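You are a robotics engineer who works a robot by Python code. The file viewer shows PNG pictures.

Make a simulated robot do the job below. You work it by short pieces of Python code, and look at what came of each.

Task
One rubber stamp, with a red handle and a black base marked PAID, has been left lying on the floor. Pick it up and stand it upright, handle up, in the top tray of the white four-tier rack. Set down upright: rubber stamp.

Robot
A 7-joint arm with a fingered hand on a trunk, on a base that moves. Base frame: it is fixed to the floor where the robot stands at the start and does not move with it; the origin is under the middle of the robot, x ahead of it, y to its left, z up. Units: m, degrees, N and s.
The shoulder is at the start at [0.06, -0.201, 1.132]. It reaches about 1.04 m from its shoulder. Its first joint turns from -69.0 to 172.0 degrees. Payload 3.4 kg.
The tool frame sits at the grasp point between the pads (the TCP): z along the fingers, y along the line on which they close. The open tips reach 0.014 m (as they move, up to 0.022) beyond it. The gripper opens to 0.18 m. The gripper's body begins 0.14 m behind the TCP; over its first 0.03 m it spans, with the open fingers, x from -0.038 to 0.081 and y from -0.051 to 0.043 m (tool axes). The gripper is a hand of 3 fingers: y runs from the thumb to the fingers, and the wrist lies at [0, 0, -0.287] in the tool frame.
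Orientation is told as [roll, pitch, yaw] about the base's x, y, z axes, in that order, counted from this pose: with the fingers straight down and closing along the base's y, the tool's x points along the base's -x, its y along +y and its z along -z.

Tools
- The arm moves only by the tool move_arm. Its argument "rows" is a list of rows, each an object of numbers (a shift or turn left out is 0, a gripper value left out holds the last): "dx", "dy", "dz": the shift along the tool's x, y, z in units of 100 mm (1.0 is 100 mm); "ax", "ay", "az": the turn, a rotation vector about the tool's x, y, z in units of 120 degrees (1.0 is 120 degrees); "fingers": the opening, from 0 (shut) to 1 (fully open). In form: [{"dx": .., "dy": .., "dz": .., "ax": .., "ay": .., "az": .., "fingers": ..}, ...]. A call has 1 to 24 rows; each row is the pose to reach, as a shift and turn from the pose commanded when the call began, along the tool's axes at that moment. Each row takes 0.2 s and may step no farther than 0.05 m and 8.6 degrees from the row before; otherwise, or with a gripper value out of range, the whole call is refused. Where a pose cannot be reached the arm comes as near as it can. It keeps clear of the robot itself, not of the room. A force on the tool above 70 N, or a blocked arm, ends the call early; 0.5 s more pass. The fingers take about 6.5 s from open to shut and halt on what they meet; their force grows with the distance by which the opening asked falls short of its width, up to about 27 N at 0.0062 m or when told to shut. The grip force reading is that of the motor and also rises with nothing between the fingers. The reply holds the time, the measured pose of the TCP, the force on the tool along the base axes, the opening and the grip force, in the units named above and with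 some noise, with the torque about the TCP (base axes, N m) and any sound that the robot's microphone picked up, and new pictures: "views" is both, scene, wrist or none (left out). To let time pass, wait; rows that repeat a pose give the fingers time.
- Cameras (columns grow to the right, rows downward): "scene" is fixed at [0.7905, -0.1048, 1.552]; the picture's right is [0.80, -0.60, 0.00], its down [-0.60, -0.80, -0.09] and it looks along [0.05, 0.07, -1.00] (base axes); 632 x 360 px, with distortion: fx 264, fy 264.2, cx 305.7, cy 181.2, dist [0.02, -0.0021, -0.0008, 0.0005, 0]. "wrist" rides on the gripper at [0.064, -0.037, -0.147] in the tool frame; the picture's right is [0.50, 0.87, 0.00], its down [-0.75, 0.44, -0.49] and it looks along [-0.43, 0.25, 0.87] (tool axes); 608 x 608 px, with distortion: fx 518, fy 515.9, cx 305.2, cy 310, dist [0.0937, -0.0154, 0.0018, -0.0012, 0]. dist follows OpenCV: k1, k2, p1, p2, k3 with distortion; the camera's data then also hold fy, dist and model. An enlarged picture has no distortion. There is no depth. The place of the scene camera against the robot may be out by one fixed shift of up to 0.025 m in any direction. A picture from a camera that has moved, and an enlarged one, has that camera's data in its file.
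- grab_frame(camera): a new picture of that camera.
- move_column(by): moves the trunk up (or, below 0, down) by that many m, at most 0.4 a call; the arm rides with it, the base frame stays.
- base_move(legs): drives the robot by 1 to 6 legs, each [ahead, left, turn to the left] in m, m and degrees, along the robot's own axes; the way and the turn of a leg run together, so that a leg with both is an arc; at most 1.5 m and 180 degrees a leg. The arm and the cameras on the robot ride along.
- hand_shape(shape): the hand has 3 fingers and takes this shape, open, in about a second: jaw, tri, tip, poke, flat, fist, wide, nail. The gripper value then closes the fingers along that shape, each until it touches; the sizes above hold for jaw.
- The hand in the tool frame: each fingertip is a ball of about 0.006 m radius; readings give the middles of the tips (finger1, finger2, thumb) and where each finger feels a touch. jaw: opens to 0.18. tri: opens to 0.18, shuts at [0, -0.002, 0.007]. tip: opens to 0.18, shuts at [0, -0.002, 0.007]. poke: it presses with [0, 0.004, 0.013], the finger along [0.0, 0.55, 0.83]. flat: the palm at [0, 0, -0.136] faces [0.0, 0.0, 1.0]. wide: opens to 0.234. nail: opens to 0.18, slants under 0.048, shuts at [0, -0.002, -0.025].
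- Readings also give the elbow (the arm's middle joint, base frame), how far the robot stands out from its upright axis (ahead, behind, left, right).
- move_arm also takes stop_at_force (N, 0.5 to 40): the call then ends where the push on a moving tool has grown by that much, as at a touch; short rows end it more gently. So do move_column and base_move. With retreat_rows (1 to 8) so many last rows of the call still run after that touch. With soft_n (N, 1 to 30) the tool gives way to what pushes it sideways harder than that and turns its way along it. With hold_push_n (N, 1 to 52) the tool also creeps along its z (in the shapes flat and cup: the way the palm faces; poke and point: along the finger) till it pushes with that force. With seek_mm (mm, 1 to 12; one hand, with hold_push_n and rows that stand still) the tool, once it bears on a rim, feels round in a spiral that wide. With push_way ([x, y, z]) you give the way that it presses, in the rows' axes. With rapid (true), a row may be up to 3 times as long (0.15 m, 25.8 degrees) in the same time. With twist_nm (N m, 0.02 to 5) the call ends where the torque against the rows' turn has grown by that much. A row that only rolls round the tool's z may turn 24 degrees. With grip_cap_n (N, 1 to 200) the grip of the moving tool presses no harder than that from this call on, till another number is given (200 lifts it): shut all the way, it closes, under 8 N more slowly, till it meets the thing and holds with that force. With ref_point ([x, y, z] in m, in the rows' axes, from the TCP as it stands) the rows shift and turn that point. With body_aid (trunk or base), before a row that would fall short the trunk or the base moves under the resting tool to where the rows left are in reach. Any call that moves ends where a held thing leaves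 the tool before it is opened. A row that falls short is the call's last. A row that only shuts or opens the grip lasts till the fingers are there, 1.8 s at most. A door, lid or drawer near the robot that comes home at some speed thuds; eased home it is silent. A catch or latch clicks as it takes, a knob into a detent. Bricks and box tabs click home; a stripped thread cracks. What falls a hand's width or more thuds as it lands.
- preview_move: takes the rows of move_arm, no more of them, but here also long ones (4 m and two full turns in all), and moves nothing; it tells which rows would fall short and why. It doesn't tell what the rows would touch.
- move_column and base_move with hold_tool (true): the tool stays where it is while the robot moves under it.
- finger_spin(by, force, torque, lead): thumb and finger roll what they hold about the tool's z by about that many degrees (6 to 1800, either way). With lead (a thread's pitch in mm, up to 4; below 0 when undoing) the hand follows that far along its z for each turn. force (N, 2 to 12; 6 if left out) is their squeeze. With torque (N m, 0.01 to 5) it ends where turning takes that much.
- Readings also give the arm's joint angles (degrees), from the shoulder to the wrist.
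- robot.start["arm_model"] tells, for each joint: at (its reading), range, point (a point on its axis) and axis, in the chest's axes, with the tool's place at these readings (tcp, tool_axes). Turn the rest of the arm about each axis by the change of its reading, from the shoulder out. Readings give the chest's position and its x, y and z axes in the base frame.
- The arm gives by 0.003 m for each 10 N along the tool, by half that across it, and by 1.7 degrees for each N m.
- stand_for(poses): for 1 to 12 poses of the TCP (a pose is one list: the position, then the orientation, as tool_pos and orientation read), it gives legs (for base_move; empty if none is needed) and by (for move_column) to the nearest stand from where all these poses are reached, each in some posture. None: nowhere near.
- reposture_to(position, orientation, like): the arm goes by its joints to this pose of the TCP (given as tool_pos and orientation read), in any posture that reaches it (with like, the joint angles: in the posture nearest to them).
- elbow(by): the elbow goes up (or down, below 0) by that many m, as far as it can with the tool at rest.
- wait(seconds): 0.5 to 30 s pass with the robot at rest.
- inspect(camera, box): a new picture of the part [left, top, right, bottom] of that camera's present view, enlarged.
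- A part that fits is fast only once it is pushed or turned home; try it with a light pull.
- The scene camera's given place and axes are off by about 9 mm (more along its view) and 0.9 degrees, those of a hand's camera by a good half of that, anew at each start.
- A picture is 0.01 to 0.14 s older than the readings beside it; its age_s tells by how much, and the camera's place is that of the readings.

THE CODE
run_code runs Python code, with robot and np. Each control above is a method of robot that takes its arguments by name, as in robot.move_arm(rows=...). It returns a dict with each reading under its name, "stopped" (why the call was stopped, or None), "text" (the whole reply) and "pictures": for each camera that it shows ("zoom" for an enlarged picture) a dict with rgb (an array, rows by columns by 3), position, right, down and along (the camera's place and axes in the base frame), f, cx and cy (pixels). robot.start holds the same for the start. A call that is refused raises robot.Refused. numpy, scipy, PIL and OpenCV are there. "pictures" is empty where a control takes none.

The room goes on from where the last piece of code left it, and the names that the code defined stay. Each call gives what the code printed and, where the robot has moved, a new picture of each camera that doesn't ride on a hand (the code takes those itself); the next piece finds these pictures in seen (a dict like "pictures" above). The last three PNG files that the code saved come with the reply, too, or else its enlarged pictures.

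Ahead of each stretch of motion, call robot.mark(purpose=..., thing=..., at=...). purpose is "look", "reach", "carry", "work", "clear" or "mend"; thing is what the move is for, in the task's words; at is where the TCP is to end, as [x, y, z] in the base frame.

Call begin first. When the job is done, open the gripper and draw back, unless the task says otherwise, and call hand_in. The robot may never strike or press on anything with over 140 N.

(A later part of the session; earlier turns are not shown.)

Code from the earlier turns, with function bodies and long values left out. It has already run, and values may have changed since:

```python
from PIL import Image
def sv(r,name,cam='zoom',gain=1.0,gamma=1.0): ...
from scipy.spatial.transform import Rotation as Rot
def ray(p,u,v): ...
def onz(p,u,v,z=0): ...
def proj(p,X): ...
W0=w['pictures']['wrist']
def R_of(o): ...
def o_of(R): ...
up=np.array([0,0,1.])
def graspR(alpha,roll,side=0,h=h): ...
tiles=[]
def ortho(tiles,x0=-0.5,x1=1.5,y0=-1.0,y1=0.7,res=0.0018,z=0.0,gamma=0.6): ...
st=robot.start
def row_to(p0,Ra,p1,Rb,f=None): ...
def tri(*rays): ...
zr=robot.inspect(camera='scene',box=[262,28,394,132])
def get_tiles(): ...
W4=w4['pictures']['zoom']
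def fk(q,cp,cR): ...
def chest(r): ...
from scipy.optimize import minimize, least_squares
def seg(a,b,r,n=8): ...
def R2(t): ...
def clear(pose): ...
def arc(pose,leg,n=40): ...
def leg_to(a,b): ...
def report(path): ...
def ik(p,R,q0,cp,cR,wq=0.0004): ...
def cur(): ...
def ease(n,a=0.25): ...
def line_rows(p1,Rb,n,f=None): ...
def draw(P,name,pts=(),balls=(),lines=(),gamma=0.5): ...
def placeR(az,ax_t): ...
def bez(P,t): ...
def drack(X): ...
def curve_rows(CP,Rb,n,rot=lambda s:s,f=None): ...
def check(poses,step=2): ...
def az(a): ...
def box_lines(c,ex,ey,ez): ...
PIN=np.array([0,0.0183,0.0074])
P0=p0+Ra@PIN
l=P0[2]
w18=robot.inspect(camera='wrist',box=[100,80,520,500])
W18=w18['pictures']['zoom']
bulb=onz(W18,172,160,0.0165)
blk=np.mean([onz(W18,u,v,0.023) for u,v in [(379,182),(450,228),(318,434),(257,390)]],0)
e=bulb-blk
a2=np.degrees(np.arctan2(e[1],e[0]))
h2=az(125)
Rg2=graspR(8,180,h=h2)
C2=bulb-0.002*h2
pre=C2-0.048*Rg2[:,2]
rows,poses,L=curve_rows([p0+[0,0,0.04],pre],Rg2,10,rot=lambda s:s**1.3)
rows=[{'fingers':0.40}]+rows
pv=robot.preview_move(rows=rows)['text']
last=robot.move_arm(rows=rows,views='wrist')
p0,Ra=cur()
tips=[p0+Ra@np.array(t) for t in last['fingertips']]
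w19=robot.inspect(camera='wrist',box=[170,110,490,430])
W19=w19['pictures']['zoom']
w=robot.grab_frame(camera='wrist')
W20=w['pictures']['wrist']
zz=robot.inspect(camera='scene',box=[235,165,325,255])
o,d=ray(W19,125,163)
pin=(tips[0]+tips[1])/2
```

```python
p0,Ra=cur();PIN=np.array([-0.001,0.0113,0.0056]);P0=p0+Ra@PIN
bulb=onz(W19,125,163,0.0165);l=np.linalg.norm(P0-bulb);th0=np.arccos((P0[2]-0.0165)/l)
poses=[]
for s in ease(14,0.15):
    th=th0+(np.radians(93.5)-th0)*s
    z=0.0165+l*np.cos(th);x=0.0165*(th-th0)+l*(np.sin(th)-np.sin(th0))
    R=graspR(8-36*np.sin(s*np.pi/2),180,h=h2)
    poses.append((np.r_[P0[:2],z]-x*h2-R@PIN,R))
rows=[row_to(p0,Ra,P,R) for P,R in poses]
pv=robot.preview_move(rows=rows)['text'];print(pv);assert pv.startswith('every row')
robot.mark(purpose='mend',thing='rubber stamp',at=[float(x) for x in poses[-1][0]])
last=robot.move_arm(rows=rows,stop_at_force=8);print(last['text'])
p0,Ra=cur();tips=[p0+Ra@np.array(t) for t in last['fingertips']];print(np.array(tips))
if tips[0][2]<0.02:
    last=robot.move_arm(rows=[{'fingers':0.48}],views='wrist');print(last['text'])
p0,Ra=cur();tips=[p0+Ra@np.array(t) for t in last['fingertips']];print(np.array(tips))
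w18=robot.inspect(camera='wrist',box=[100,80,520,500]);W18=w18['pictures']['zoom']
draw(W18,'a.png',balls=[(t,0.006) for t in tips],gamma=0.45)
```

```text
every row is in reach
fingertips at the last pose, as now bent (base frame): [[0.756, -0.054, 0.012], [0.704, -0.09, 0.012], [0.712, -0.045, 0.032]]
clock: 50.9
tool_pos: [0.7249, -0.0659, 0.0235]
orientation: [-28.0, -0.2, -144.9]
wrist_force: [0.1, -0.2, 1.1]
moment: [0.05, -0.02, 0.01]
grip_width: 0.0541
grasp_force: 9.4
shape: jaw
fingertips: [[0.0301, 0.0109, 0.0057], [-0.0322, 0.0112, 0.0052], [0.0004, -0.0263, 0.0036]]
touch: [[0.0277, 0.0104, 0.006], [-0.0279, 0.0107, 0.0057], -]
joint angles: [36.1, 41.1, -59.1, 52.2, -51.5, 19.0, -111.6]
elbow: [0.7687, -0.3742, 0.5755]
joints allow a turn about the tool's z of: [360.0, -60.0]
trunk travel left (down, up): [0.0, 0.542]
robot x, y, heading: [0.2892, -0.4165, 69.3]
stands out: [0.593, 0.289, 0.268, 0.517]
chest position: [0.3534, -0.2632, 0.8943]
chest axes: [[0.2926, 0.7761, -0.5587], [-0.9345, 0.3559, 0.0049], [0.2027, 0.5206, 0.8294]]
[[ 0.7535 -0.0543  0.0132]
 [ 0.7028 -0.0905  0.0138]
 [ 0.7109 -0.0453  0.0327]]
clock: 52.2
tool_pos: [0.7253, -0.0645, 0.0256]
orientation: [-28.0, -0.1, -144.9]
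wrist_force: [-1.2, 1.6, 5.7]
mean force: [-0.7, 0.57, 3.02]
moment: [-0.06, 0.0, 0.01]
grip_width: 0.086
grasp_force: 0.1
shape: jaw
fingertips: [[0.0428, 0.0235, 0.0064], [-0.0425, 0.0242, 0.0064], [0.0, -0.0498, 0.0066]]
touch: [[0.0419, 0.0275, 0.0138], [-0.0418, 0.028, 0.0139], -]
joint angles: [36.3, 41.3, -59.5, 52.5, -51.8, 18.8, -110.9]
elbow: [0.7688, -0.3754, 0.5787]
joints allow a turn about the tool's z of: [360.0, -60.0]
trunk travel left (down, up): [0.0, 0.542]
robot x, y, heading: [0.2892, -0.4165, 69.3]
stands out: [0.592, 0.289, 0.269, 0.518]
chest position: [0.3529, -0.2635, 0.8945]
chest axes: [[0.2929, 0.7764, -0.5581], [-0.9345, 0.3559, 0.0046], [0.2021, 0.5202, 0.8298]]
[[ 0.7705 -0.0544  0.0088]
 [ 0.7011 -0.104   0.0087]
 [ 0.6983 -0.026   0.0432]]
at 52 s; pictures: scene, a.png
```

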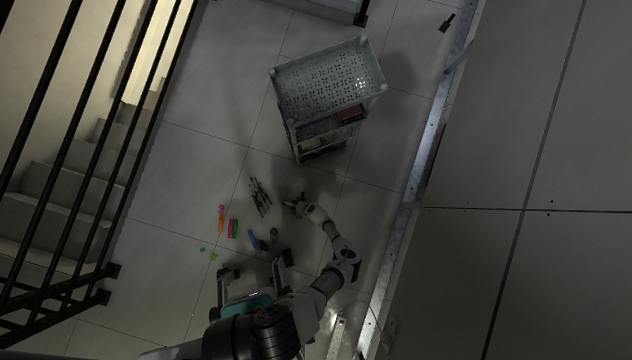

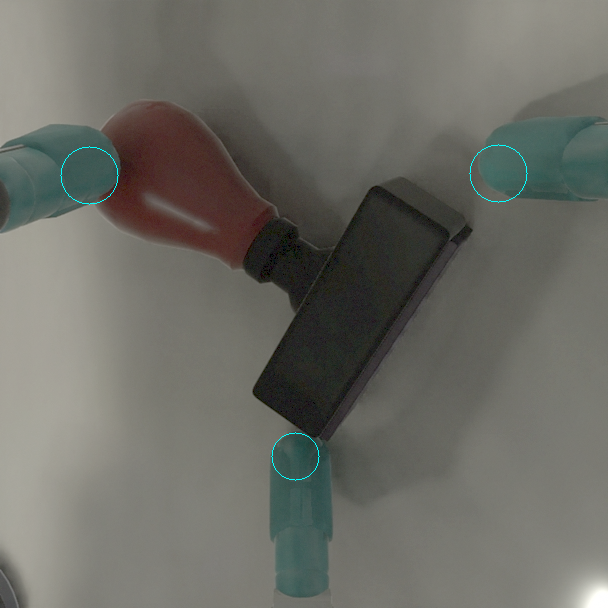

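```python
bulb=onz(W18,160,170,0.0165);blk=np.mean([onz(W18,u,v,0.023) for u,v in [(373,183),(450,231),(315,439),(252,393)]],0)
e=bulb-blk;a2=np.degrees(np.arctan2(e[1],e[0]));print(bulb,blk,a2)
Rg2=graspR(8,180,h=h2);C2=bulb-0.002*h2
pre=C2-0.048*Rg2[:,2]
p0,Ra=cur()
rows,poses,L=curve_rows([p0+[0,0,0.04],pre],Rg2,10,rot=lambda s:s**1.3)
pv=robot.preview_move(rows=rows)['text'];print(pv);assert pv.startswith('every row')
robot.mark(purpose='mend',thing='rubber stamp',at=[float(x) for x in pre])
last=robot.move_arm(rows=rows,views='wrist');print(last['text'])
p0,Ra=cur();tips=[p0+Ra@np.array(t) for t in last['fingertips']];print(np.array(tips))
w19=robot.inspect(camera='wrist',box=[130,80,490,440]);W19=w19['pictures']['zoom']
draw(W19,'a.png',balls=[(t,0.006) for t in tips]+[(bulb,0.0165)],gamma=0.45)
```

```text
[ 0.6978 -0.0259  0.0165] [ 0.7325 -0.0723  0.023 ] 126.81163175765279
every row is in reach
fingertips at the last pose, as now bent (base frame): [[0.745, -0.018, 0.058], [0.675, -0.068, 0.058], [0.668, 0.017, 0.048]]
clock: 54.6
tool_pos: [0.6954, -0.0227, 0.063]
orientation: [8.1, 0.0, -144.9]
wrist_force: [-0.3, -0.4, -0.6]
moment: [0.05, 0.03, 0.0]
grip_width: 0.0873
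grasp_force: 0.1
shape: jaw
fingertips: [[0.0426, 0.0254, 0.0086], [-0.0428, 0.0245, 0.0076], [0.0, -0.0498, 0.0066]]
joint angles: [79.8, 32.3, -107.8, 61.6, -115.4, 46.3, -7.3]
elbow: [0.7945, -0.1634, 0.6404]
joints allow a turn about the tool's z of: [190.0, -170.0]
trunk travel left (down, up): [0.0, 0.542]
robot x, y, heading: [0.2893, -0.4165, 69.2]
stands out: [0.651, 0.289, 0.269, 0.463]
chest position: [0.3526, -0.261, 0.894]
chest axes: [[0.2928, 0.7748, -0.5603], [-0.9345, 0.356, 0.0041], [0.2026, 0.5224, 0.8283]]
[[ 0.7454 -0.0198  0.0581]
 [ 0.6749 -0.068   0.0589]
 [ 0.6676  0.0169  0.0494]]
at 55 s; pictures: scene, a.png
```

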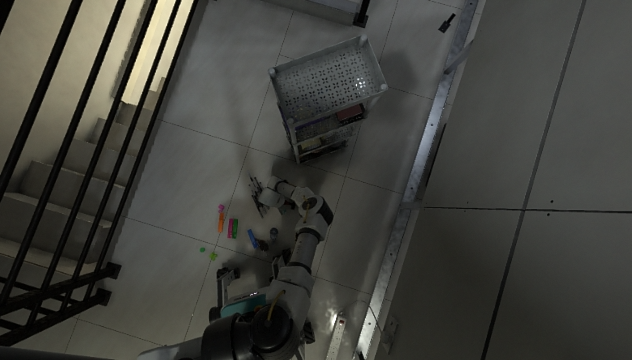

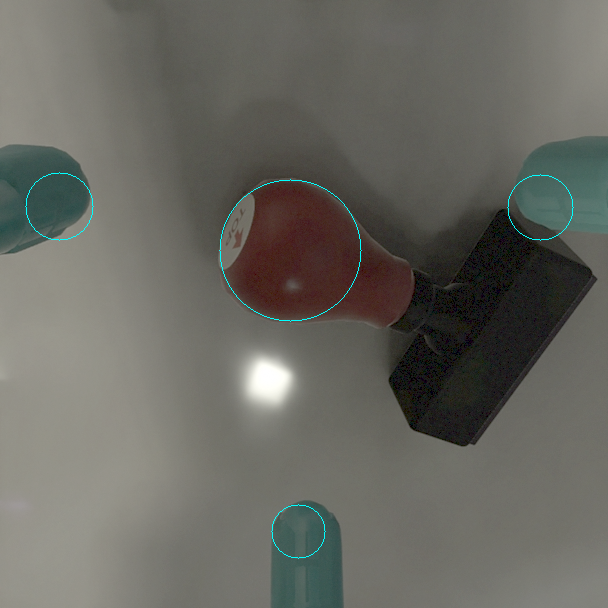

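```python
bulb=onz(W19,289,250,0.0165)
f1,f2=onz(W19,502,209,0.001),onz(W19,388,379,0.001);t1,t2=onz(W19,592,273,0.022),onz(W19,467,446,0.022)
e=(f1-f2)+(t1-t2);a_blk=np.degrees(np.arctan2(e[1],e[0]))+90;e=bulb-(f1+f2)/2;a_ax=np.degrees(np.arctan2(e[1],e[0]));print(bulb,a_blk,a_ax)
h2=az((a_blk+a_ax)/2);Rg2=graspR(7,180,h=h2)
C2=bulb-0.002*h2-0.001*Rg2[:,0];C2[2]=0.0105;pg=C2-0.0072*Rg2[:,2]
robot.mark(purpose='reach',thing='rubber stamp',at=[float(x) for x in pg])
last=robot.move_arm(rows=line_rows(pg,Rg2,10,0.26),stop_at_force=4,views='wrist');print(last['text']);print(pg)
p0,Ra=cur();tips=[p0+Ra@np.array(t) for t in last['fingertips']];print(np.array(tips))
w9=robot.inspect(camera='wrist',box=[190,110,530,450]);W21=w9['pictures']['zoom']
draw(W21,'a.png',balls=[(t,0.006) for t in tips]+[(bulb,0.0165)],gamma=0.45)
```

```text
[ 0.6977 -0.0257  0.0165] 127.79094443347668 126.50320343640631
clock: 57.7
tool_pos: [0.6974, -0.0257, 0.0185]
orientation: [7.0, -0.1, -143.1]
wrist_force: [0.3, -0.3, 1.7]
moment: [0.05, 0.0, -0.07]
grip_width: 0.047
grasp_force: 0.1
shape: jaw
fingertips: [[0.0257, 0.0144, 0.0068], [-0.0259, 0.0147, 0.0073], [0.0, -0.0304, 0.0065]]
touch: [-, -, [-0.0006, -0.0322, 0.0142]]
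joint angles: [74.7, 28.1, -106.2, 50.3, -112.6, 40.4, -15.7]
elbow: [0.7676, -0.1641, 0.6114]
joints allow a turn about the tool's z of: [200.0, -150.0]
trunk travel left (down, up): [0.0, 0.542]
robot x, y, heading: [0.2892, -0.4165, 69.3]
stands out: [0.639, 0.289, 0.269, 0.434]
chest position: [0.3523, -0.2611, 0.8941]
chest axes: [[0.2928, 0.7749, -0.5601], [-0.9345, 0.3559, 0.0038], [0.2023, 0.5223, 0.8284]]
stopped in row 10: the force on the tool changed by as much as was asked; the commanded pose now lies on the row's line, as far along as the tool got
[ 0.6976 -0.0272  0.0176]
[[ 0.727  -0.0224  0.0135]
 [ 0.686  -0.0536  0.0131]
 [ 0.6797 -0.0022  0.0083]]
at 58 s; pictures: scene, a.png
```

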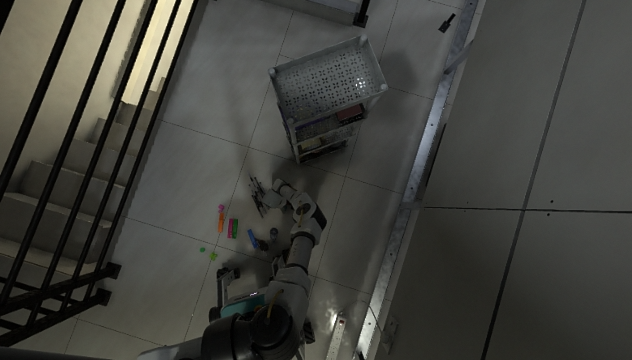

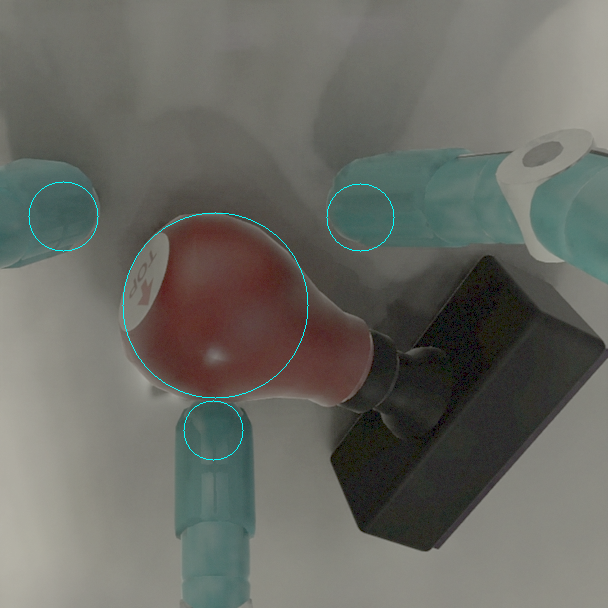

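```python
G3=cur()
last=robot.move_arm(rows=[{'fingers':0.0}],grip_cap_n=12,views='wrist');print(last['text'])
def normals():
    for t,c in zip(last['fingertips'],last.get('touch',[])):
        if isinstance(c,(list,tuple)): d=np.array(c)-t;print(d/np.linalg.norm(d),round(np.linalg.norm(d),4))
normals()
p0,Ra=cur();tips=[p0+Ra@np.array(t) for t in last['fingertips']];print(np.array(tips))
W22=robot.inspect(camera='wrist',box=[190,110,550,470])['pictures']['zoom'];G4=cur()
draw(W22,'a.png',gamma=0.45)
```

```text
clock: 59.1
tool_pos: [0.6973, -0.0256, 0.0183]
orientation: [7.1, -0.1, -143.0]
wrist_force: [-0.9, -0.2, 0.0]
mean force: [-0.08, 0.04, 0.08]
moment: [0.0, -0.02, 0.01]
grip_width: 0.0279
grasp_force: 12.2
shape: jaw
fingertips: [[0.0171, 0.01, 0.0071], [-0.0173, 0.01, 0.0069], [0.0002, -0.0175, 0.0062]]
touch: [[0.0134, 0.0088, 0.0053], [-0.014, 0.0093, 0.0063], [-0.0004, -0.0123, 0.0071]]
joint angles: [74.7, 28.1, -106.2, 50.2, -112.6, 40.5, -15.7]
elbow: [0.7636, -0.1668, 0.6126]
joints allow a turn about the tool's z of: [200.0, -150.0]
trunk travel left (down, up): [0.0, 0.542]
robot x, y, heading: [0.2892, -0.4165, 69.3]
stands out: [0.639, 0.289, 0.269, 0.434]
chest position: [0.3525, -0.261, 0.894]
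chest axes: [[0.2928, 0.7749, -0.5603], [-0.9345, 0.3559, 0.0039], [0.2024, 0.5224, 0.8283]]
[-0.8633 -0.28   -0.42  ] 0.0043
[ 0.9631 -0.2043 -0.1751] 0.0034
[-0.113   0.979   0.1694] 0.0053
[[ 0.7174 -0.0239  0.0125]
 [ 0.69   -0.0446  0.0127]
 [ 0.6875 -0.0122  0.01  ]]
at 59 s; pictures: scene, a.png
```

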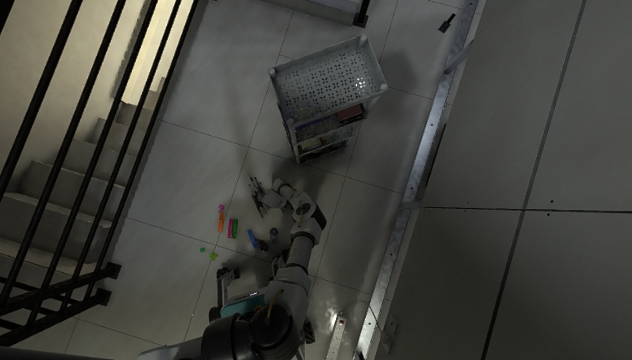

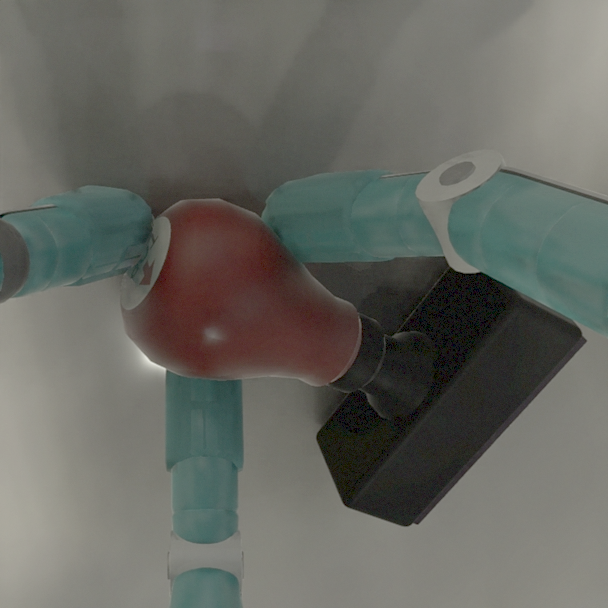

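```python
p0,Ra=cur()
robot.mark(purpose='carry',thing='rubber stamp',at=[1.055,0.145,0.83])
last=robot.move_arm(rows=line_rows(p0+[0,0,0.04],Ra,5),views='wrist');print(last['text']);normals()
W23=robot.inspect(camera='wrist',box=[190,110,550,470])['pictures']['zoom'];draw(W23,'a.png',gamma=0.45)
ax_t=G4[1].T@(h2*np.cos(np.radians(4.3))+up*np.sin(np.radians(4.3)));print(ax_t)
Rp=placeR(70,ax_t)
rows,poses,L=curve_rows([[0.71,0.03,0.40],[0.72,0.17,0.86],[0.85,0.17,0.935]],Rp,24,rot=lambda s:s)
print(L);check(poses,2);print(robot.preview_move(rows=rows)['text'])
W24=robot.inspect(camera='wrist',box=[190,110,550,470])['pictures']['zoom'];draw(W24,'b.png',gamma=0.45)
```

```text
clock: 60.5
tool_pos: [0.6975, -0.0274, 0.0574]
orientation: [7.0, 0.0, -143.0]
wrist_force: [0.6, 0.6, -0.6]
moment: [0.01, 0.02, 0.02]
grip_width: 0.0283
grasp_force: 12.3
shape: jaw
fingertips: [[0.0171, 0.01, 0.0071], [-0.0173, 0.01, 0.0069], [0.0002, -0.0175, 0.0062]]
touch: [[0.0129, 0.0091, 0.0061], [-0.0149, 0.009, 0.0059], [0.0001, -0.0132, 0.007]]
joint angles: [78.8, 33.2, -107.4, 61.9, -116.5, 44.5, -9.0]
elbow: [0.7975, -0.1707, 0.6395]
joints allow a turn about the tool's z of: [210.0, -160.0]
trunk travel left (down, up): [0.0, 0.542]
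robot x, y, heading: [0.2892, -0.4165, 69.3]
stands out: [0.642, 0.289, 0.269, 0.468]
chest position: [0.3525, -0.261, 0.894]
chest axes: [[0.2927, 0.7749, -0.5602], [-0.9345, 0.3559, 0.004], [0.2025, 0.5224, 0.8283]]
[-0.9523 -0.2041 -0.2267] 0.0044
[ 0.8615 -0.359  -0.359 ] 0.0028
[-0.0229  0.9829  0.1829] 0.0044
[-0.0027 -0.9803 -0.1977]
0.930675914288274
[  80.   36. -107.   67. -118.   44.   -6.] 0.0 [ 0.6983 -0.0237  0.0789] [ 0.8116 -0.1745  0.6511] clear 0.231 0.224 0.228
[  84.   45. -106.   83. -126.   46.    5.] 0.0 [ 0.7006 -0.0118  0.1434] [ 0.8536 -0.2017  0.6919] clear 0.223 0.222 0.231
[  88.   56. -101.  102. -134.   49.   16.] 0.0 [0.7041 0.0071 0.2359] [ 0.8914 -0.2474  0.7408] clear 0.209 0.219 0.239
[  92.   66.  -97.  116. -137.   51.   24.] 0.0 [0.7083 0.0275 0.328 ] [ 0.9116 -0.2917  0.7826] clear 0.194 0.215 0.250
[  96.   74.  -92.  127. -138.   53.   31.] 0.0 [0.7137 0.0491 0.4198] [ 0.9204 -0.3306  0.8183] clear 0.178 0.211 0.262
[ 101.   80.  -86.  135. -137.   54.   36.] 0.0 [0.7208 0.0715 0.5113] [ 0.922  -0.3625  0.8472] clear 0.162 0.205 0.272
[ 106.   84.  -80.  140. -134.   56.   42.] 0.0 [0.7304 0.0943 0.6025] [ 0.9203 -0.3849  0.8682] clear 0.145 0.197 0.279
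[ 112.   85.  -74.  141. -131.   58.   46.] 0.0 [0.7439 0.1172 0.6931] [ 0.9186 -0.3955  0.8819] clear 0.129 0.185 0.285
[ 118.   85.  -68.  140. -128.   61.   51.] 0.0 [0.7636 0.1396 0.7827] [ 0.9188 -0.3946  0.8912] clear 0.113 0.172 0.294
[ 123.   84.  -64.  136. -128.   62.   53.] 0.0 [0.7952 0.1597 0.8693] [ 0.9197 -0.3892  0.8985] clear 0.093 0.176 0.302
[ 125.   85.  -62.  132. -129.   59.   54.] 0.0 [0.8325 0.1691 0.922 ] [ 0.9186 -0.3939  0.9015] clear 0.076 0.182 0.300
[ 125.   86.  -62.  130. -129.   57.   54.] 0.0 [0.85  0.17  0.935] [ 0.9173 -0.4004  0.9015] clear 0.073 0.182 0.297
every row is in reach
fingertips at the last pose, as now bent (base frame): [[0.865, 0.167, 0.926], [0.833, 0.179, 0.926], [0.851, 0.177, 0.953]]
at 61 s; pictures: scene, a.png, b.png
```

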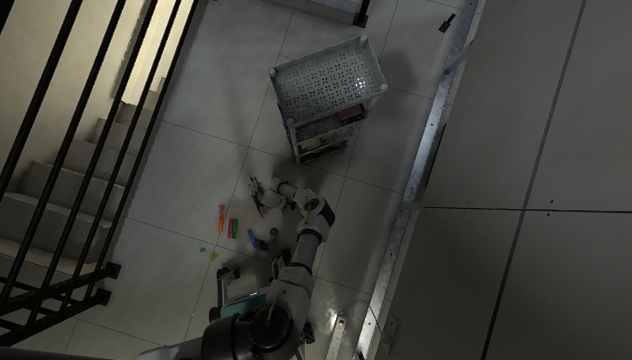

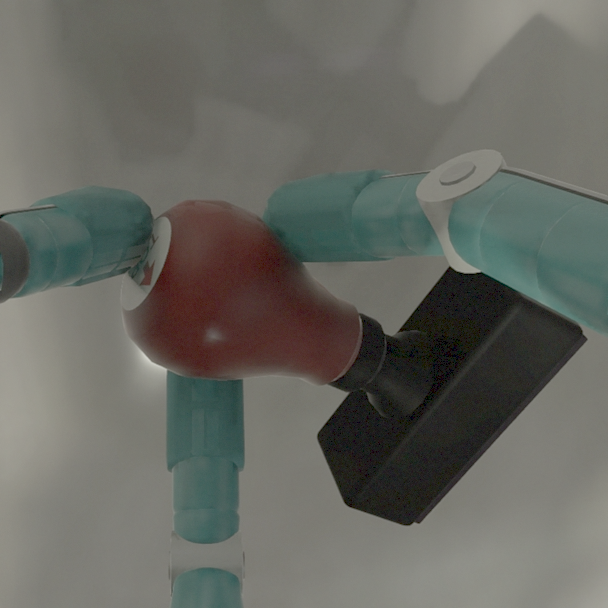

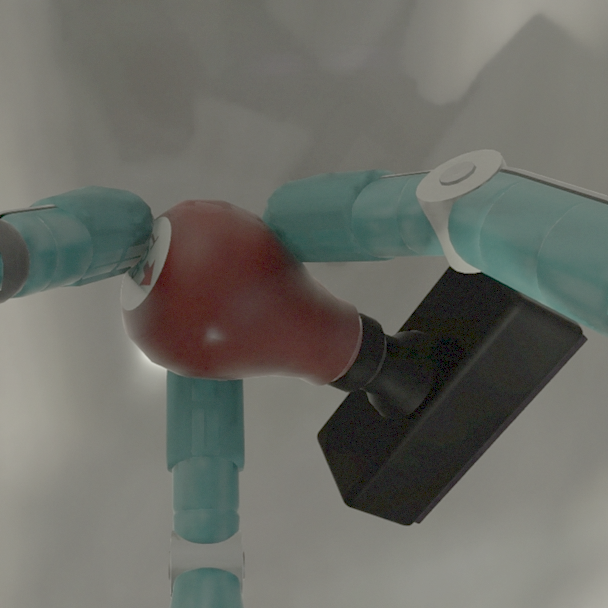

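```python
p0,Ra=cur();rvF=Rot.from_matrix(Ra.T@Rp).as_rotvec();RaF=Ra.copy()
PF=np.array([bez([p0,[0.715,0.02,0.40],[0.72,0.19,0.86],[0.85,0.18,0.935]],t) for t in np.linspace(0,1,400)]);LF=np.r_[0,np.cumsum(np.linalg.norm(np.diff(PF,axis=0),axis=1))]
def poseF(s): return np.array([np.interp(s*LF[-1],LF,PF[:,i]) for i in range(3)]),RaF@Rot.from_rotvec(rvF*s).as_matrix()
rows=[row_to(p0,Ra,*poseF(0.45*s)) for s in ease(22,0.2)]
last=robot.move_arm(rows=rows,views='wrist');print(last['text']);normals()
W25=robot.inspect(camera='wrist',box=[190,110,550,470])['pictures']['zoom'];draw(W25,'a.png',gamma=0.45)
```

```text
clock: 65.3
tool_pos: [0.7183, 0.0607, 0.4669]
orientation: [-31.3, 11.1, -168.2]
wrist_force: [0.5, -0.2, 0.3]
moment: [0.0, 0.0, -0.01]
grip_width: 0.0271
grasp_force: 11.6
shape: jaw
fingertips: [[0.0162, 0.0098, 0.0066], [-0.0173, 0.01, 0.0069], [0.0002, -0.0175, 0.0062]]
touch: [[0.0134, 0.0083, 0.0063], [-0.0142, 0.0103, 0.0053], [-0.0004, -0.0128, 0.0067]]
joint angles: [98.6, 76.3, -88.7, 131.8, -137.7, 54.8, 33.5]
elbow: [0.9239, -0.3473, 0.8315]
joints allow a turn about the tool's z of: [140.0, -230.0]
trunk travel left (down, up): [0.0, 0.542]
robot x, y, heading: [0.2892, -0.4165, 69.3]
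stands out: [0.629, 0.289, 0.268, 0.643]
chest position: [0.3534, -0.2635, 0.8931]
chest axes: [[0.2923, 0.7755, -0.5596], [-0.9345, 0.3559, 0.0052], [0.2032, 0.5214, 0.8288]]
[-0.8776 -0.4701 -0.094 ] 0.0032
[ 0.8854  0.0857 -0.457 ] 0.0035
[-0.1259  0.9865  0.1049] 0.0048
at 65 s; pictures: scene, a.png
```

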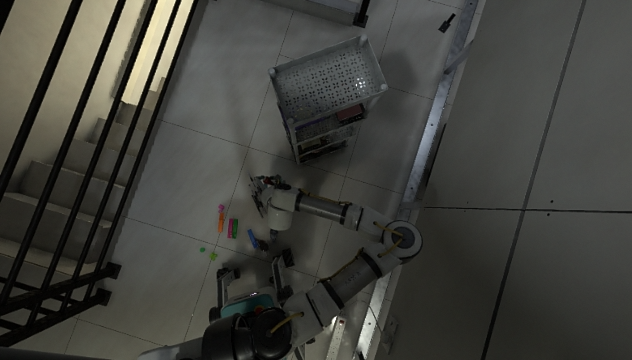

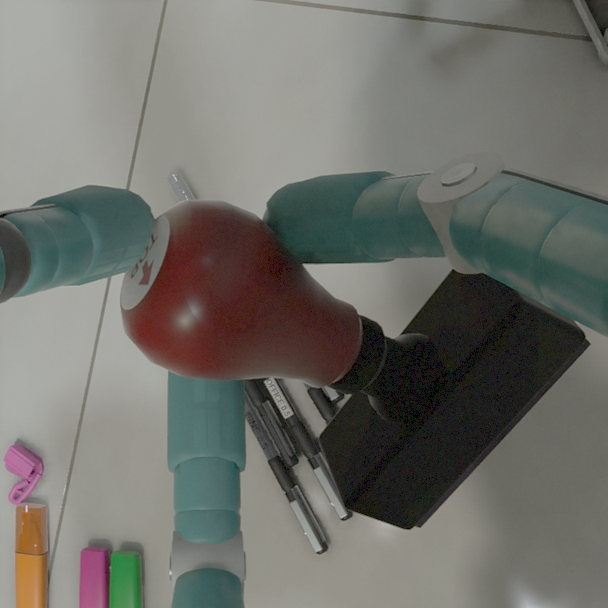

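```python
S0=st['pictures']['scene']
o,d1=ray(W0,8,375);_,d2=ray(W0,108,606);n=np.cross(d1,d2)
E=[]
for uv in [(445,127),(425,200),(383,345)]:
    o2,d=ray(S0,*uv);E.append(o2+d*((o-o2)@n)/(d@n))
E=np.array(E);t=(E[0]-E[2])[:2];t/=np.linalg.norm(t);nw=np.array([-t[1],t[0]]);room=(np.array([0.92,-0.42])-E[1][:2])@nw;print(E,room)
assert room>0.13
p0,Ra=cur()
rows=[row_to(p0,Ra,*poseF(0.45+0.55*s)) for s in ease(24,0.2)]
pv=robot.preview_move(rows=rows)['text'];print(pv);assert pv.startswith('every row')
last=robot.move_arm(rows=rows,views='wrist');print(last['text']);normals()
W26=last['pictures']['wrist'];draw(W26,'b.png',gamma=0.6);G5=cur()
W27=robot.inspect(camera='wrist',box=[190,110,550,470])['pictures']['zoom'];draw(W27,'a.png',gamma=0.45)
S27=robot.inspect(camera='scene',box=[200,25,400,175])['pictures']['zoom'];draw(S27,'c.png',gamma=0.6)
```

```text
[[ 1.5551 -0.2056  0.2963]
 [ 1.264  -0.4268  0.2774]
 [ 0.6943 -0.817   0.287 ]] 0.2047072140371429
every row is in reach
fingertips at the last pose, as now bent (base frame): [[0.865, 0.178, 0.926], [0.834, 0.189, 0.926], [0.851, 0.187, 0.953]]
clock: 70.9
tool_pos: [0.8489, 0.1795, 0.9371]
orientation: [-79.0, -0.1, 159.7]
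wrist_force: [-0.2, -0.9, -0.7]
moment: [0.03, -0.02, 0.03]
grip_width: 0.0272
grasp_force: 12.1
shape: jaw
fingertips: [[0.016, 0.0101, 0.007], [-0.0174, 0.0108, 0.0065], [0.0011, -0.0158, 0.0059]]
touch: [[0.013, 0.01, 0.0061], [-0.0133, 0.0098, 0.0053], [0.0004, -0.013, 0.0069]]
joint angles: [124.1, 82.4, -59.6, 129.7, -130.8, 60.5, 55.2]
elbow: [0.921, -0.383, 0.9024]
joints allow a turn about the tool's z of: [120.0, -230.0]
trunk travel left (down, up): [0.0, 0.542]
robot x, y, heading: [0.2892, -0.4165, 69.3]
stands out: [0.78, 0.289, 0.268, 0.66]
chest position: [0.3537, -0.2635, 0.893]
chest axes: [[0.2921, 0.7755, -0.5598], [-0.9345, 0.3559, 0.0055], [0.2035, 0.5215, 0.8286]]
[-0.9573 -0.0319 -0.2872] 0.0031
[ 0.9345 -0.2279 -0.2735] 0.0044
[-0.2292  0.9167  0.3274] 0.0031
at 71 s; pictures: scene, b.png, a.png, c.png
```

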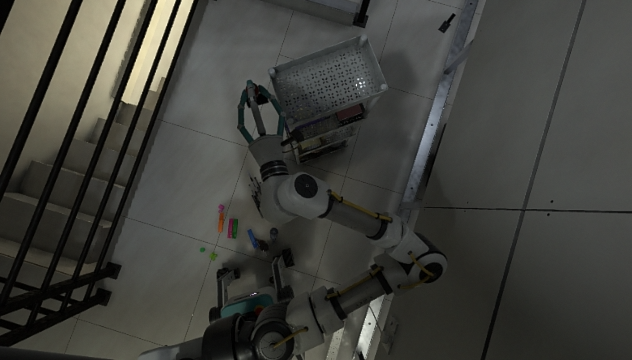

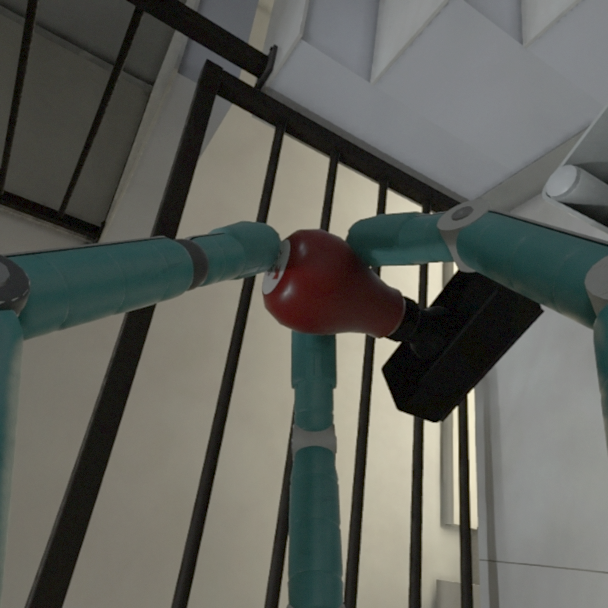

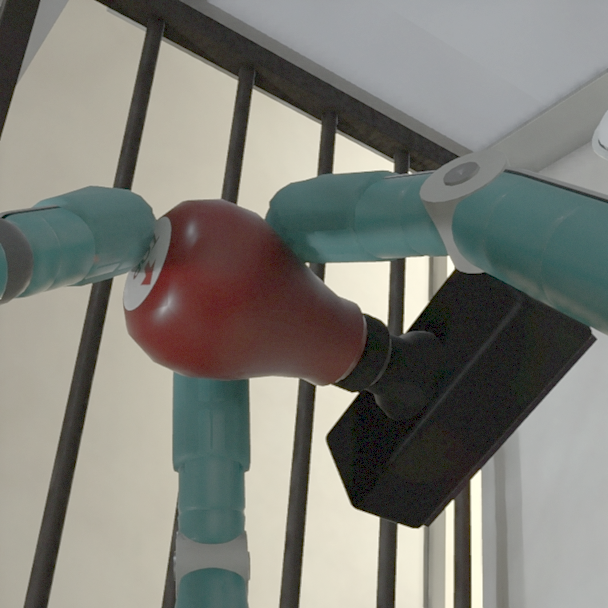

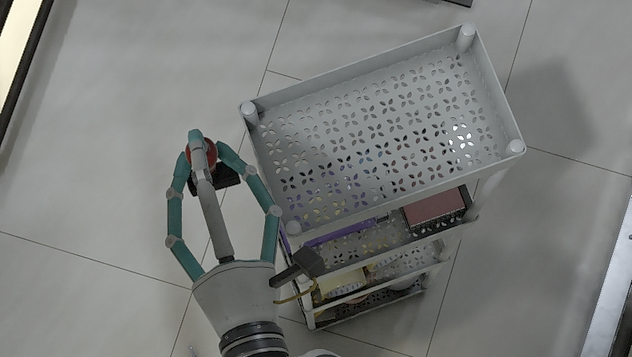

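```python
p0,Ra=cur()
bt=G4[1].T@(np.array([0.6985,-0.0268,0.0165])-G4[0]);bw=p0+Ra@bt
so=bw-onz(S27,201,153,bw[2]);print('bulb',bt,bw,'scene offset',so)
o,d=ray(S27,249,109);post,e=tri(ray(W26,561,181),(o+so,d));print('post top',post,e)
ZR=zr['pictures']['zoom'];zt=post[2]
posts=np.array([onz(ZR,*uv,zt)+so for uv in [(121,146),(438,31),(509,200),(186,319)]]);print(posts,posts.mean(0))
a=onz(ZR,140,128,zt);b=onz(ZR,420,27,zt);n=np.cross(b-a,up)
for uv in [(200,130),(300,94),(400,58)]:
    o,d=ray(ZR,*uv);print('tray floor',o+d*((a-o)@n)/(d@n))
# stamp pose in the hand: block corners on the floor (W22) and now (W27)
uv0=[(316,436),(347,505),(411,526),(585,338),(146,263)];uv1=[(326,438),(357,507),(421,528),(595,337),(148,263)]
z0=[0.0015,0.0235,0.0225,0.0215,0.0175]
X=np.array([G4[1].T@(onz(W22,*uv,z)-G4[0]) for uv,z in zip(uv0,z0)]);print(X)
def f(x):
    Y=Rot.from_rotvec(x[:3]).apply(X-bt)+bt+x[3:]
    return np.r_[np.concatenate([proj(W27,p0+Ra@y)-uv for y,uv in zip(Y,uv1)]),x[3:]*1000]
s_=least_squares(f,np.zeros(6));ax_n=Rot.from_rotvec(s_.x[:3]).apply(ax_t);print(np.degrees(s_.x[:3]),s_.x[3:],s_.fun,ax_n,Ra@ax_n)
im=Image.fromarray(np.asarray(ZR['rgb'])).crop((280,0,560,150)).resize((1120,600),Image.LANCZOS);Image.fromarray((255*(np.asarray(im)/255.)**0.6).astype(np.uint8)).save('a.png')
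```

```text
bulb [0.0002 0.0014 0.002 ] [0.8497 0.181  0.9353] scene offset [-0.0031 -0.0144  0.    ]
post top [0.9463 0.2617 0.7907] [0.0006, 0.0006]
[[0.9455 0.2633 0.7907]
 [1.2303 0.1821 0.7907]
 [1.1848 0.024  0.7907]
 [0.8993 0.1059 0.7907]] [1.065  0.1438 0.7907]
tray floor [1.0233 0.2662 0.7524]
tray floor [1.1172 0.2392 0.7521]
tray floor [1.2119 0.212  0.7518]
[[-0.0287  0.0474  0.0229]
 [-0.0289  0.0525  0.0014]
 [-0.0286  0.0703  0.0046]
 [ 0.0271  0.0716  0.0056]
 [ 0.0006 -0.0124 -0.0007]]
[-1.9616  0.1476 -1.3408] [ 0.0008  0.0016 -0.0001] [ 0.079  -0.0565 -1.3672 -0.3204  0.7359  0.4364  0.0952 -0.3358  0.0853
  0.2322  0.75    1.6118 -0.1482] [-0.0262 -0.9861 -0.164 ] [-0.0135  0.034   0.9993]
at 71 s; pictures: a.png
```

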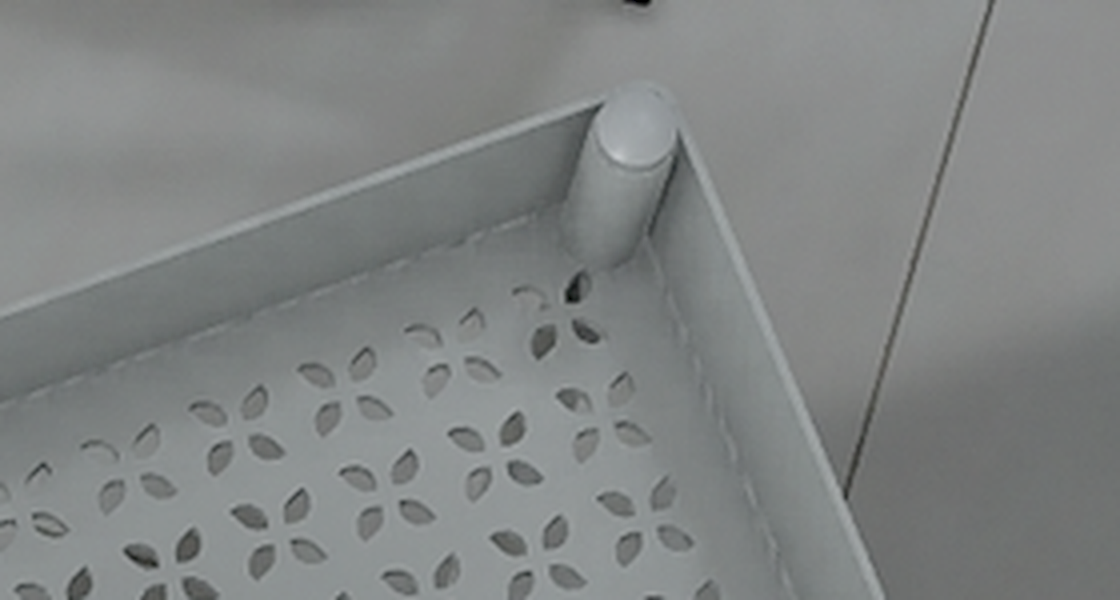

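```python
Rp2=placeR(68,ax_n);tgt=np.array([1.065,0.167,0.847])
rows,poses,L=curve_rows([[1.06,0.167,0.94],tgt],Rp2,16)
check(poses,4);pv=robot.preview_move(rows=rows)['text'];print(pv);assert pv.startswith('every row')
robot.mark(purpose='carry',thing='rubber stamp',at=[1.065,0.167,0.825])
last=robot.move_arm(rows=rows,views='wrist');print(last['text']);normals()
W28=last['pictures']['wrist'];draw(W28,'b.png',gamma=0.6)
W29=robot.inspect(camera='wrist',box=[190,110,550,470])['pictures']['zoom'];draw(W29,'a.png',gamma=0.45)
S29=robot.inspect(camera='scene',box=[230,25,430,175])['pictures']['zoom'];draw(S29,'c.png',gamma=0.6)
```

```text
[ 122.   87.  -61.  123. -128.   50.   49.] 0.0 [0.899  0.1765 0.9363] [ 0.9161 -0.4136  0.8973] clear 0.056 0.165 0.274
[ 119.   92.  -64.  113. -122.   38.   39.] 0.0 [0.9764 0.172  0.9262] [ 0.9091 -0.4385  0.8959] clear 0.046 0.148 0.252
[ 115.   93.  -68.  104. -115.   25.   29.] 0.0 [1.0456 0.168  0.892 ] [ 0.906  -0.4478  0.8939] clear 0.012 0.110 0.217
[ 112.   94.  -72.  102. -120.   18.   34.] 0.0 [1.065 0.167 0.847] [ 0.9055 -0.4495  0.8917] clear 0.000 0.065 0.189
every row is in reach
fingertips at the last pose, as now bent (base frame): [[1.082, 0.165, 0.836], [1.05, 0.177, 0.836], [1.068, 0.174, 0.862]]
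clock: 74.5
tool_pos: [1.0629, 0.165, 0.8473]
orientation: [-80.4, -1.2, 158.1]
wrist_force: [-0.4, 0.7, 0.0]
moment: [0.0, -0.02, -0.01]
grip_width: 0.0273
grasp_force: 12.3
shape: jaw
fingertips: [[0.0164, 0.0102, 0.0069], [-0.0174, 0.0108, 0.0065], [-0.0001, -0.0166, 0.0067]]
touch: [[0.0132, 0.0098, 0.0066], [-0.0145, 0.0105, 0.0061], [-0.0007, -0.0134, 0.0075]]
joint angles: [107.8, 94.4, -67.2, 103.5, -120.9, 18.9, 34.8]
elbow: [0.9062, -0.4531, 0.8951]
joints allow a turn about the tool's z of: [140.0, -210.0]
trunk travel left (down, up): [0.0, 0.542]
robot x, y, heading: [0.2892, -0.4165, 69.3]
stands out: [0.841, 0.289, 0.268, 0.664]
chest position: [0.3541, -0.2633, 0.8934]
chest axes: [[0.2916, 0.7757, -0.5596], [-0.9345, 0.3559, 0.0064], [0.2041, 0.5211, 0.8287]]
[-0.988  -0.1235 -0.0926] 0.0032
[ 0.9855 -0.1019 -0.1359] 0.0029
[-0.179   0.9545  0.2386] 0.0034
at 74 s; pictures: scene, b.png, a.png, c.png
```

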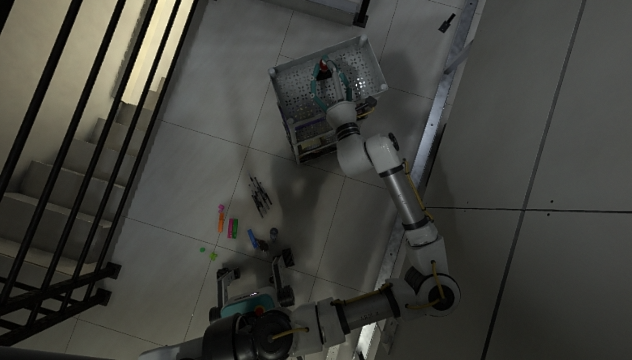

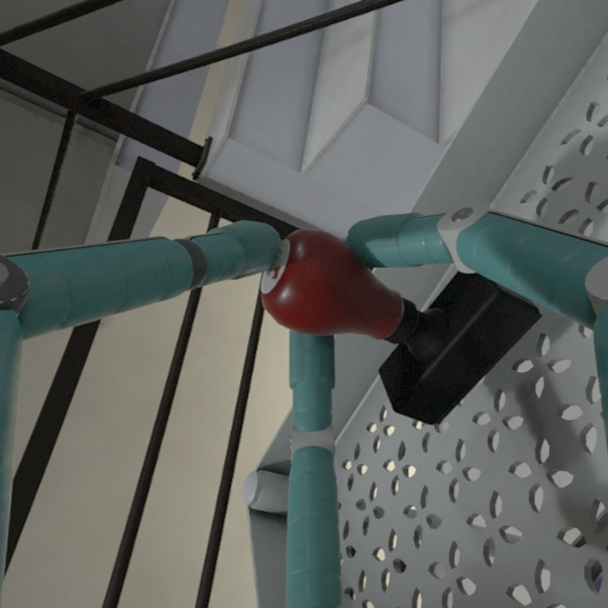

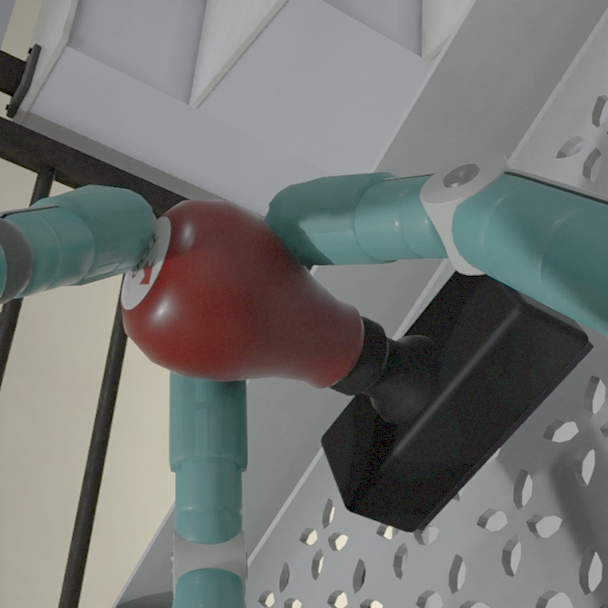

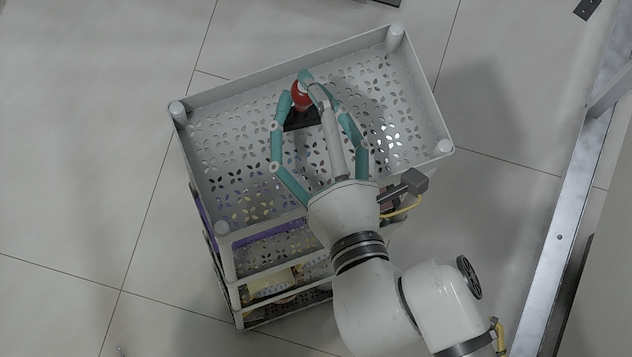

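```python
p0,Ra=cur();uv1=[(321,439),(352,509),(416,531),(590,340),(146,264)]
def f(x):
    Y=Rot.from_rotvec(x[:3]).apply(X-bt)+bt+x[3:]
    return np.r_[np.concatenate([proj(W29,p0+Ra@y)-uv for y,uv in zip(Y,uv1)]),x[3:]*1000]
s_=least_squares(f,np.zeros(6));ax_n=Rot.from_rotvec(s_.x[:3]).apply(ax_t);print(ax_n,Ra@ax_n)
Rp3=placeR(68,ax_n);rv=Rot.from_matrix(Ra.T@Rp3).as_rotvec()
dz=[.004,.008,.012,.015]+list(np.arange(.0165,.0315,.0012))
rows=[row_to(p0,Ra,p0-up*d,Ra@Rot.from_rotvec(rv*min(1,d/.012)).as_matrix()) for d in dz]
last=robot.move_arm(rows=rows,stop_at_force=2.5,views='wrist');print(last['text']);normals()
W30=last['pictures']['wrist'];draw(W30,'b.png',gamma=0.6)
W31=robot.inspect(camera='wrist',box=[190,110,550,470])['pictures']['zoom'];draw(W31,'a.png',gamma=0.45)
```

```text
[-0.0125 -0.9853 -0.1703] [ 0.0064 -0.0065  1.    ]
clock: 77.7
tool_pos: [1.0644, 0.1663, 0.8249]
orientation: [-80.0, -0.8, 157.7]
wrist_force: [0.6, -0.7, 1.1]
moment: [0.0, -0.02, -0.02]
grip_width: 0.0277
grasp_force: 11.8
shape: jaw
fingertips: [[0.0169, 0.0104, 0.0063], [-0.0158, 0.0105, 0.0058], [-0.0002, -0.0171, 0.007]]
touch: [[0.0139, 0.0093, 0.0056], [-0.0133, 0.0099, 0.0048], [0.0005, -0.0127, 0.0064]]
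joint angles: [107.1, 93.9, -68.5, 103.9, -127.6, 18.3, 40.9]
elbow: [0.904, -0.4528, 0.895]
joints allow a turn about the tool's z of: [130.0, -260.0]
trunk travel left (down, up): [0.0, 0.542]
robot x, y, heading: [0.2892, -0.4165, 69.3]
stands out: [0.844, 0.289, 0.268, 0.664]
chest position: [0.3538, -0.2635, 0.8934]
chest axes: [[0.2917, 0.7758, -0.5595], [-0.9345, 0.3559, 0.0062], [0.2039, 0.5211, 0.8288]]
stopped in row 14: the force on the tool changed by as much as was asked; the commanded pose now lies on the row's line, as far along as the tool got
[-0.9171 -0.3363 -0.214 ] 0.0033
[ 0.9062 -0.2175 -0.3625] 0.0028
[ 0.1557  0.9787 -0.1335] 0.0045
at 78 s; pictures: scene, b.png, a.png
```

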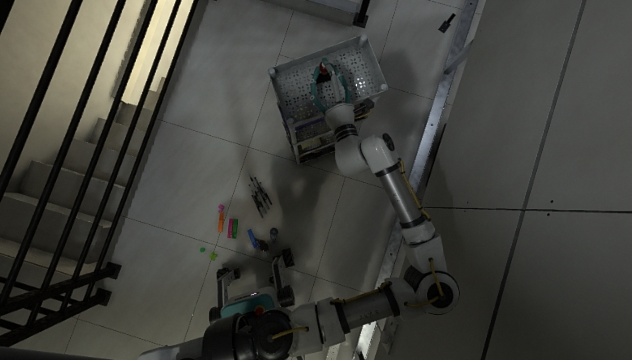

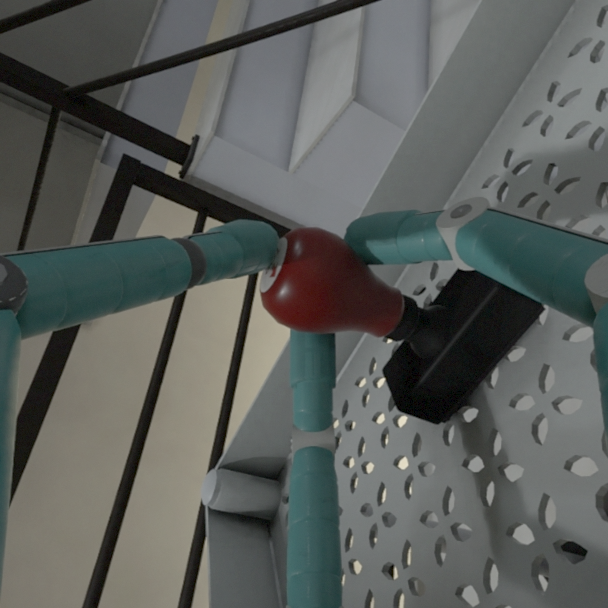

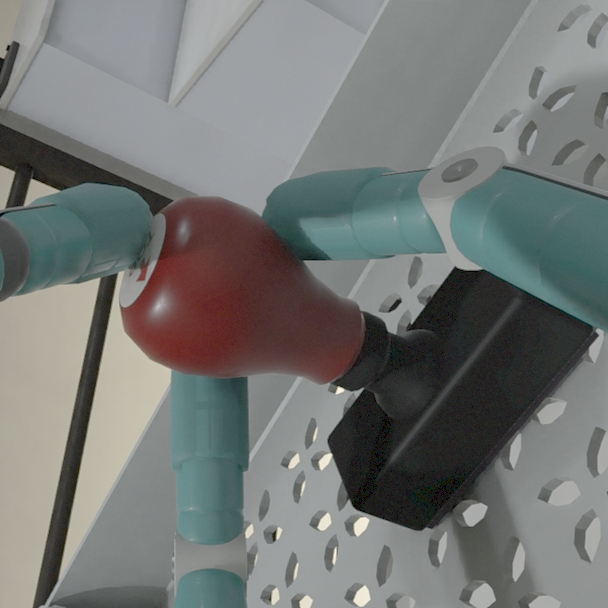

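```python
p0,Ra=cur();uv1=[(327,442),(358,510),(423,530),(598,332),(142,260)]
def f(x):
    Y=Rot.from_rotvec(x[:3]).apply(X-bt)+bt+x[3:]
    return np.r_[np.concatenate([proj(W31,p0+Ra@y)-uv for y,uv in zip(Y,uv1)]),x[3:]*1000]
s_=least_squares(f,np.zeros(6));a_=Ra@Rot.from_rotvec(s_.x[:3]).apply(ax_t);tilt=np.degrees(np.arccos(a_[2]));print(a_,tilt)
assert tilt<7
back=p0-0.13*az(68)+0.07*up
robot.mark(purpose='clear',thing='rubber stamp',at=[float(x) for x in back])
last=robot.move_arm(rows=[{'fingers':0.30}],views='wrist');print(last['text'])
W32=robot.inspect(camera='wrist',box=[160,100,570,510])['pictures']['zoom'];draw(W32,'a.png',gamma=0.5)
```

```text
[-0.0093  0.0347  0.9994] 2.0601972139721774
clock: 79.0
tool_pos: [1.064, 0.1673, 0.8257]
orientation: [-80.0, -0.8, 157.7]
wrist_force: [-0.4, 0.8, 0.8]
mean force: [0.11, -0.08, 0.64]
moment: [-0.01, 0.01, 0.02]
grip_width: 0.0541
grasp_force: 0.0
shape: jaw
fingertips: [[0.0276, 0.0158, 0.0079], [-0.028, 0.017, 0.0076], [-0.0001, -0.0328, 0.007]]
joint angles: [107.1, 93.9, -68.5, 104.1, -127.8, 18.4, 41.1]
elbow: [0.904, -0.4528, 0.895]
joints allow a turn about the tool's z of: [130.0, -260.0]
trunk travel left (down, up): [0.0, 0.542]
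robot x, y, heading: [0.2892, -0.4165, 69.3]
stands out: [0.847, 0.289, 0.268, 0.664]
chest position: [0.354, -0.2634, 0.8934]
chest axes: [[0.2916, 0.7758, -0.5596], [-0.9345, 0.3559, 0.0063], [0.2041, 0.5211, 0.8287]]
at 79 s; pictures: scene, a.png
```

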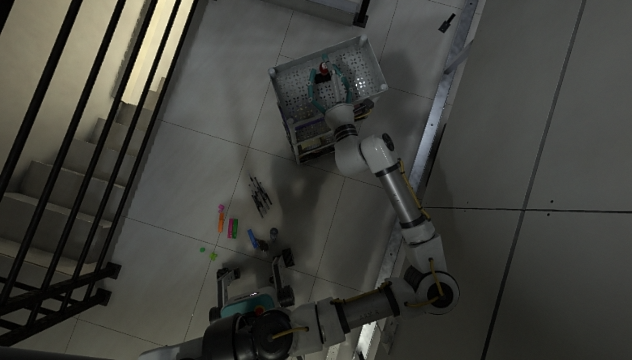

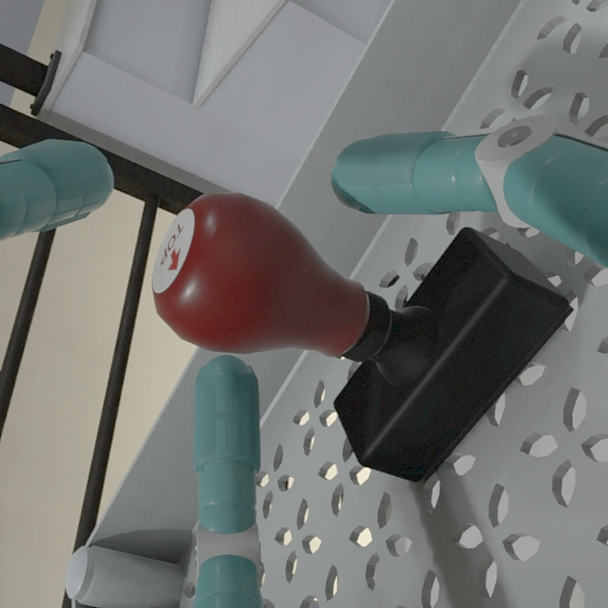

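```python
p0,Ra=cur()
back=p0-0.07*az(68)+0.14*up+0.05*az(158)
rows,poses,L=curve_rows([p0-0.035*az(68)+0.035*up,p0-0.07*az(68)+0.08*up,back],Ra,12)
for i,r_ in enumerate(rows):
    if i>=6:r_['fingers']=0.55
check(poses,3);pv=robot.preview_move(rows=rows)['text'];print(pv);assert pv.startswith('every row')
robot.mark(purpose='clear',thing='rubber stamp',at=[float(x) for x in back])
last=robot.move_arm(rows=rows,views='wrist');print(last['text'])
draw(last['pictures']['wrist'],'b.png',gamma=0.6)
draw(robot.inspect(camera='scene',box=[262,28,394,132])['pictures']['zoom'],'a.png',gamma=0.7)
tiles4=get_tiles()
Image.fromarray(np.hstack([ortho(T,x0=0.1,x1=0.85,y0=-0.85,y1=0.3,res=0.0014,z=0.01,gamma=0.5) for T in (tiles,tiles4)])).save('c.png')
```

```text
[ 107.   97.  -67.  105. -120.   19.   35.] 0.0 [1.0549 0.1462 0.8505] [ 0.8975 -0.4699  0.9009] clear 0.000 0.080 0.212
[ 108.  101.  -63.  109. -112.   23.   30.] 0.0 [1.0368 0.1222 0.8935] [ 0.8864 -0.4929  0.9098] clear 0.014 0.131 0.257
[ 111.  101.  -58.  112. -110.   31.   29.] 0.0 [1.0109 0.1159 0.9386] [ 0.8856 -0.4944  0.9106] clear 0.059 0.177 0.293
[ 113.   98.  -54.  113. -110.   37.   31.] 0.0 [0.9914 0.1211 0.9657] [ 0.892  -0.4815  0.9079] clear 0.086 0.201 0.311
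every row is in reach
fingertips at the last pose, as now bent (base frame): [[1.019, 0.113, 0.947], [0.967, 0.134, 0.947], [0.997, 0.131, 0.996]]
clock: 81.9
tool_pos: [0.9914, 0.1201, 0.9633]
orientation: [-80.0, -0.8, 157.7]
wrist_force: [0.7, 0.5, -0.5]
moment: [-0.02, 0.0, 0.02]
grip_width: 0.0976
grasp_force: 0.1
shape: jaw
fingertips: [[0.0484, 0.0273, 0.0073], [-0.048, 0.0279, 0.008], [-0.0001, -0.0544, 0.0079]]
joint angles: [110.7, 98.7, -51.3, 114.5, -111.1, 37.9, 32.4]
elbow: [0.8889, -0.4831, 0.9109]
joints allow a turn about the tool's z of: [140.0, -290.0]
trunk travel left (down, up): [0.0, 0.542]
robot x, y, heading: [0.2892, -0.4165, 69.2]
stands out: [0.781, 0.289, 0.268, 0.659]
chest position: [0.3537, -0.2636, 0.8935]
chest axes: [[0.2918, 0.7759, -0.5593], [-0.9345, 0.3559, 0.0062], [0.2038, 0.5209, 0.8289]]
at 82 s; pictures: scene, b.png, a.png, c.png
```

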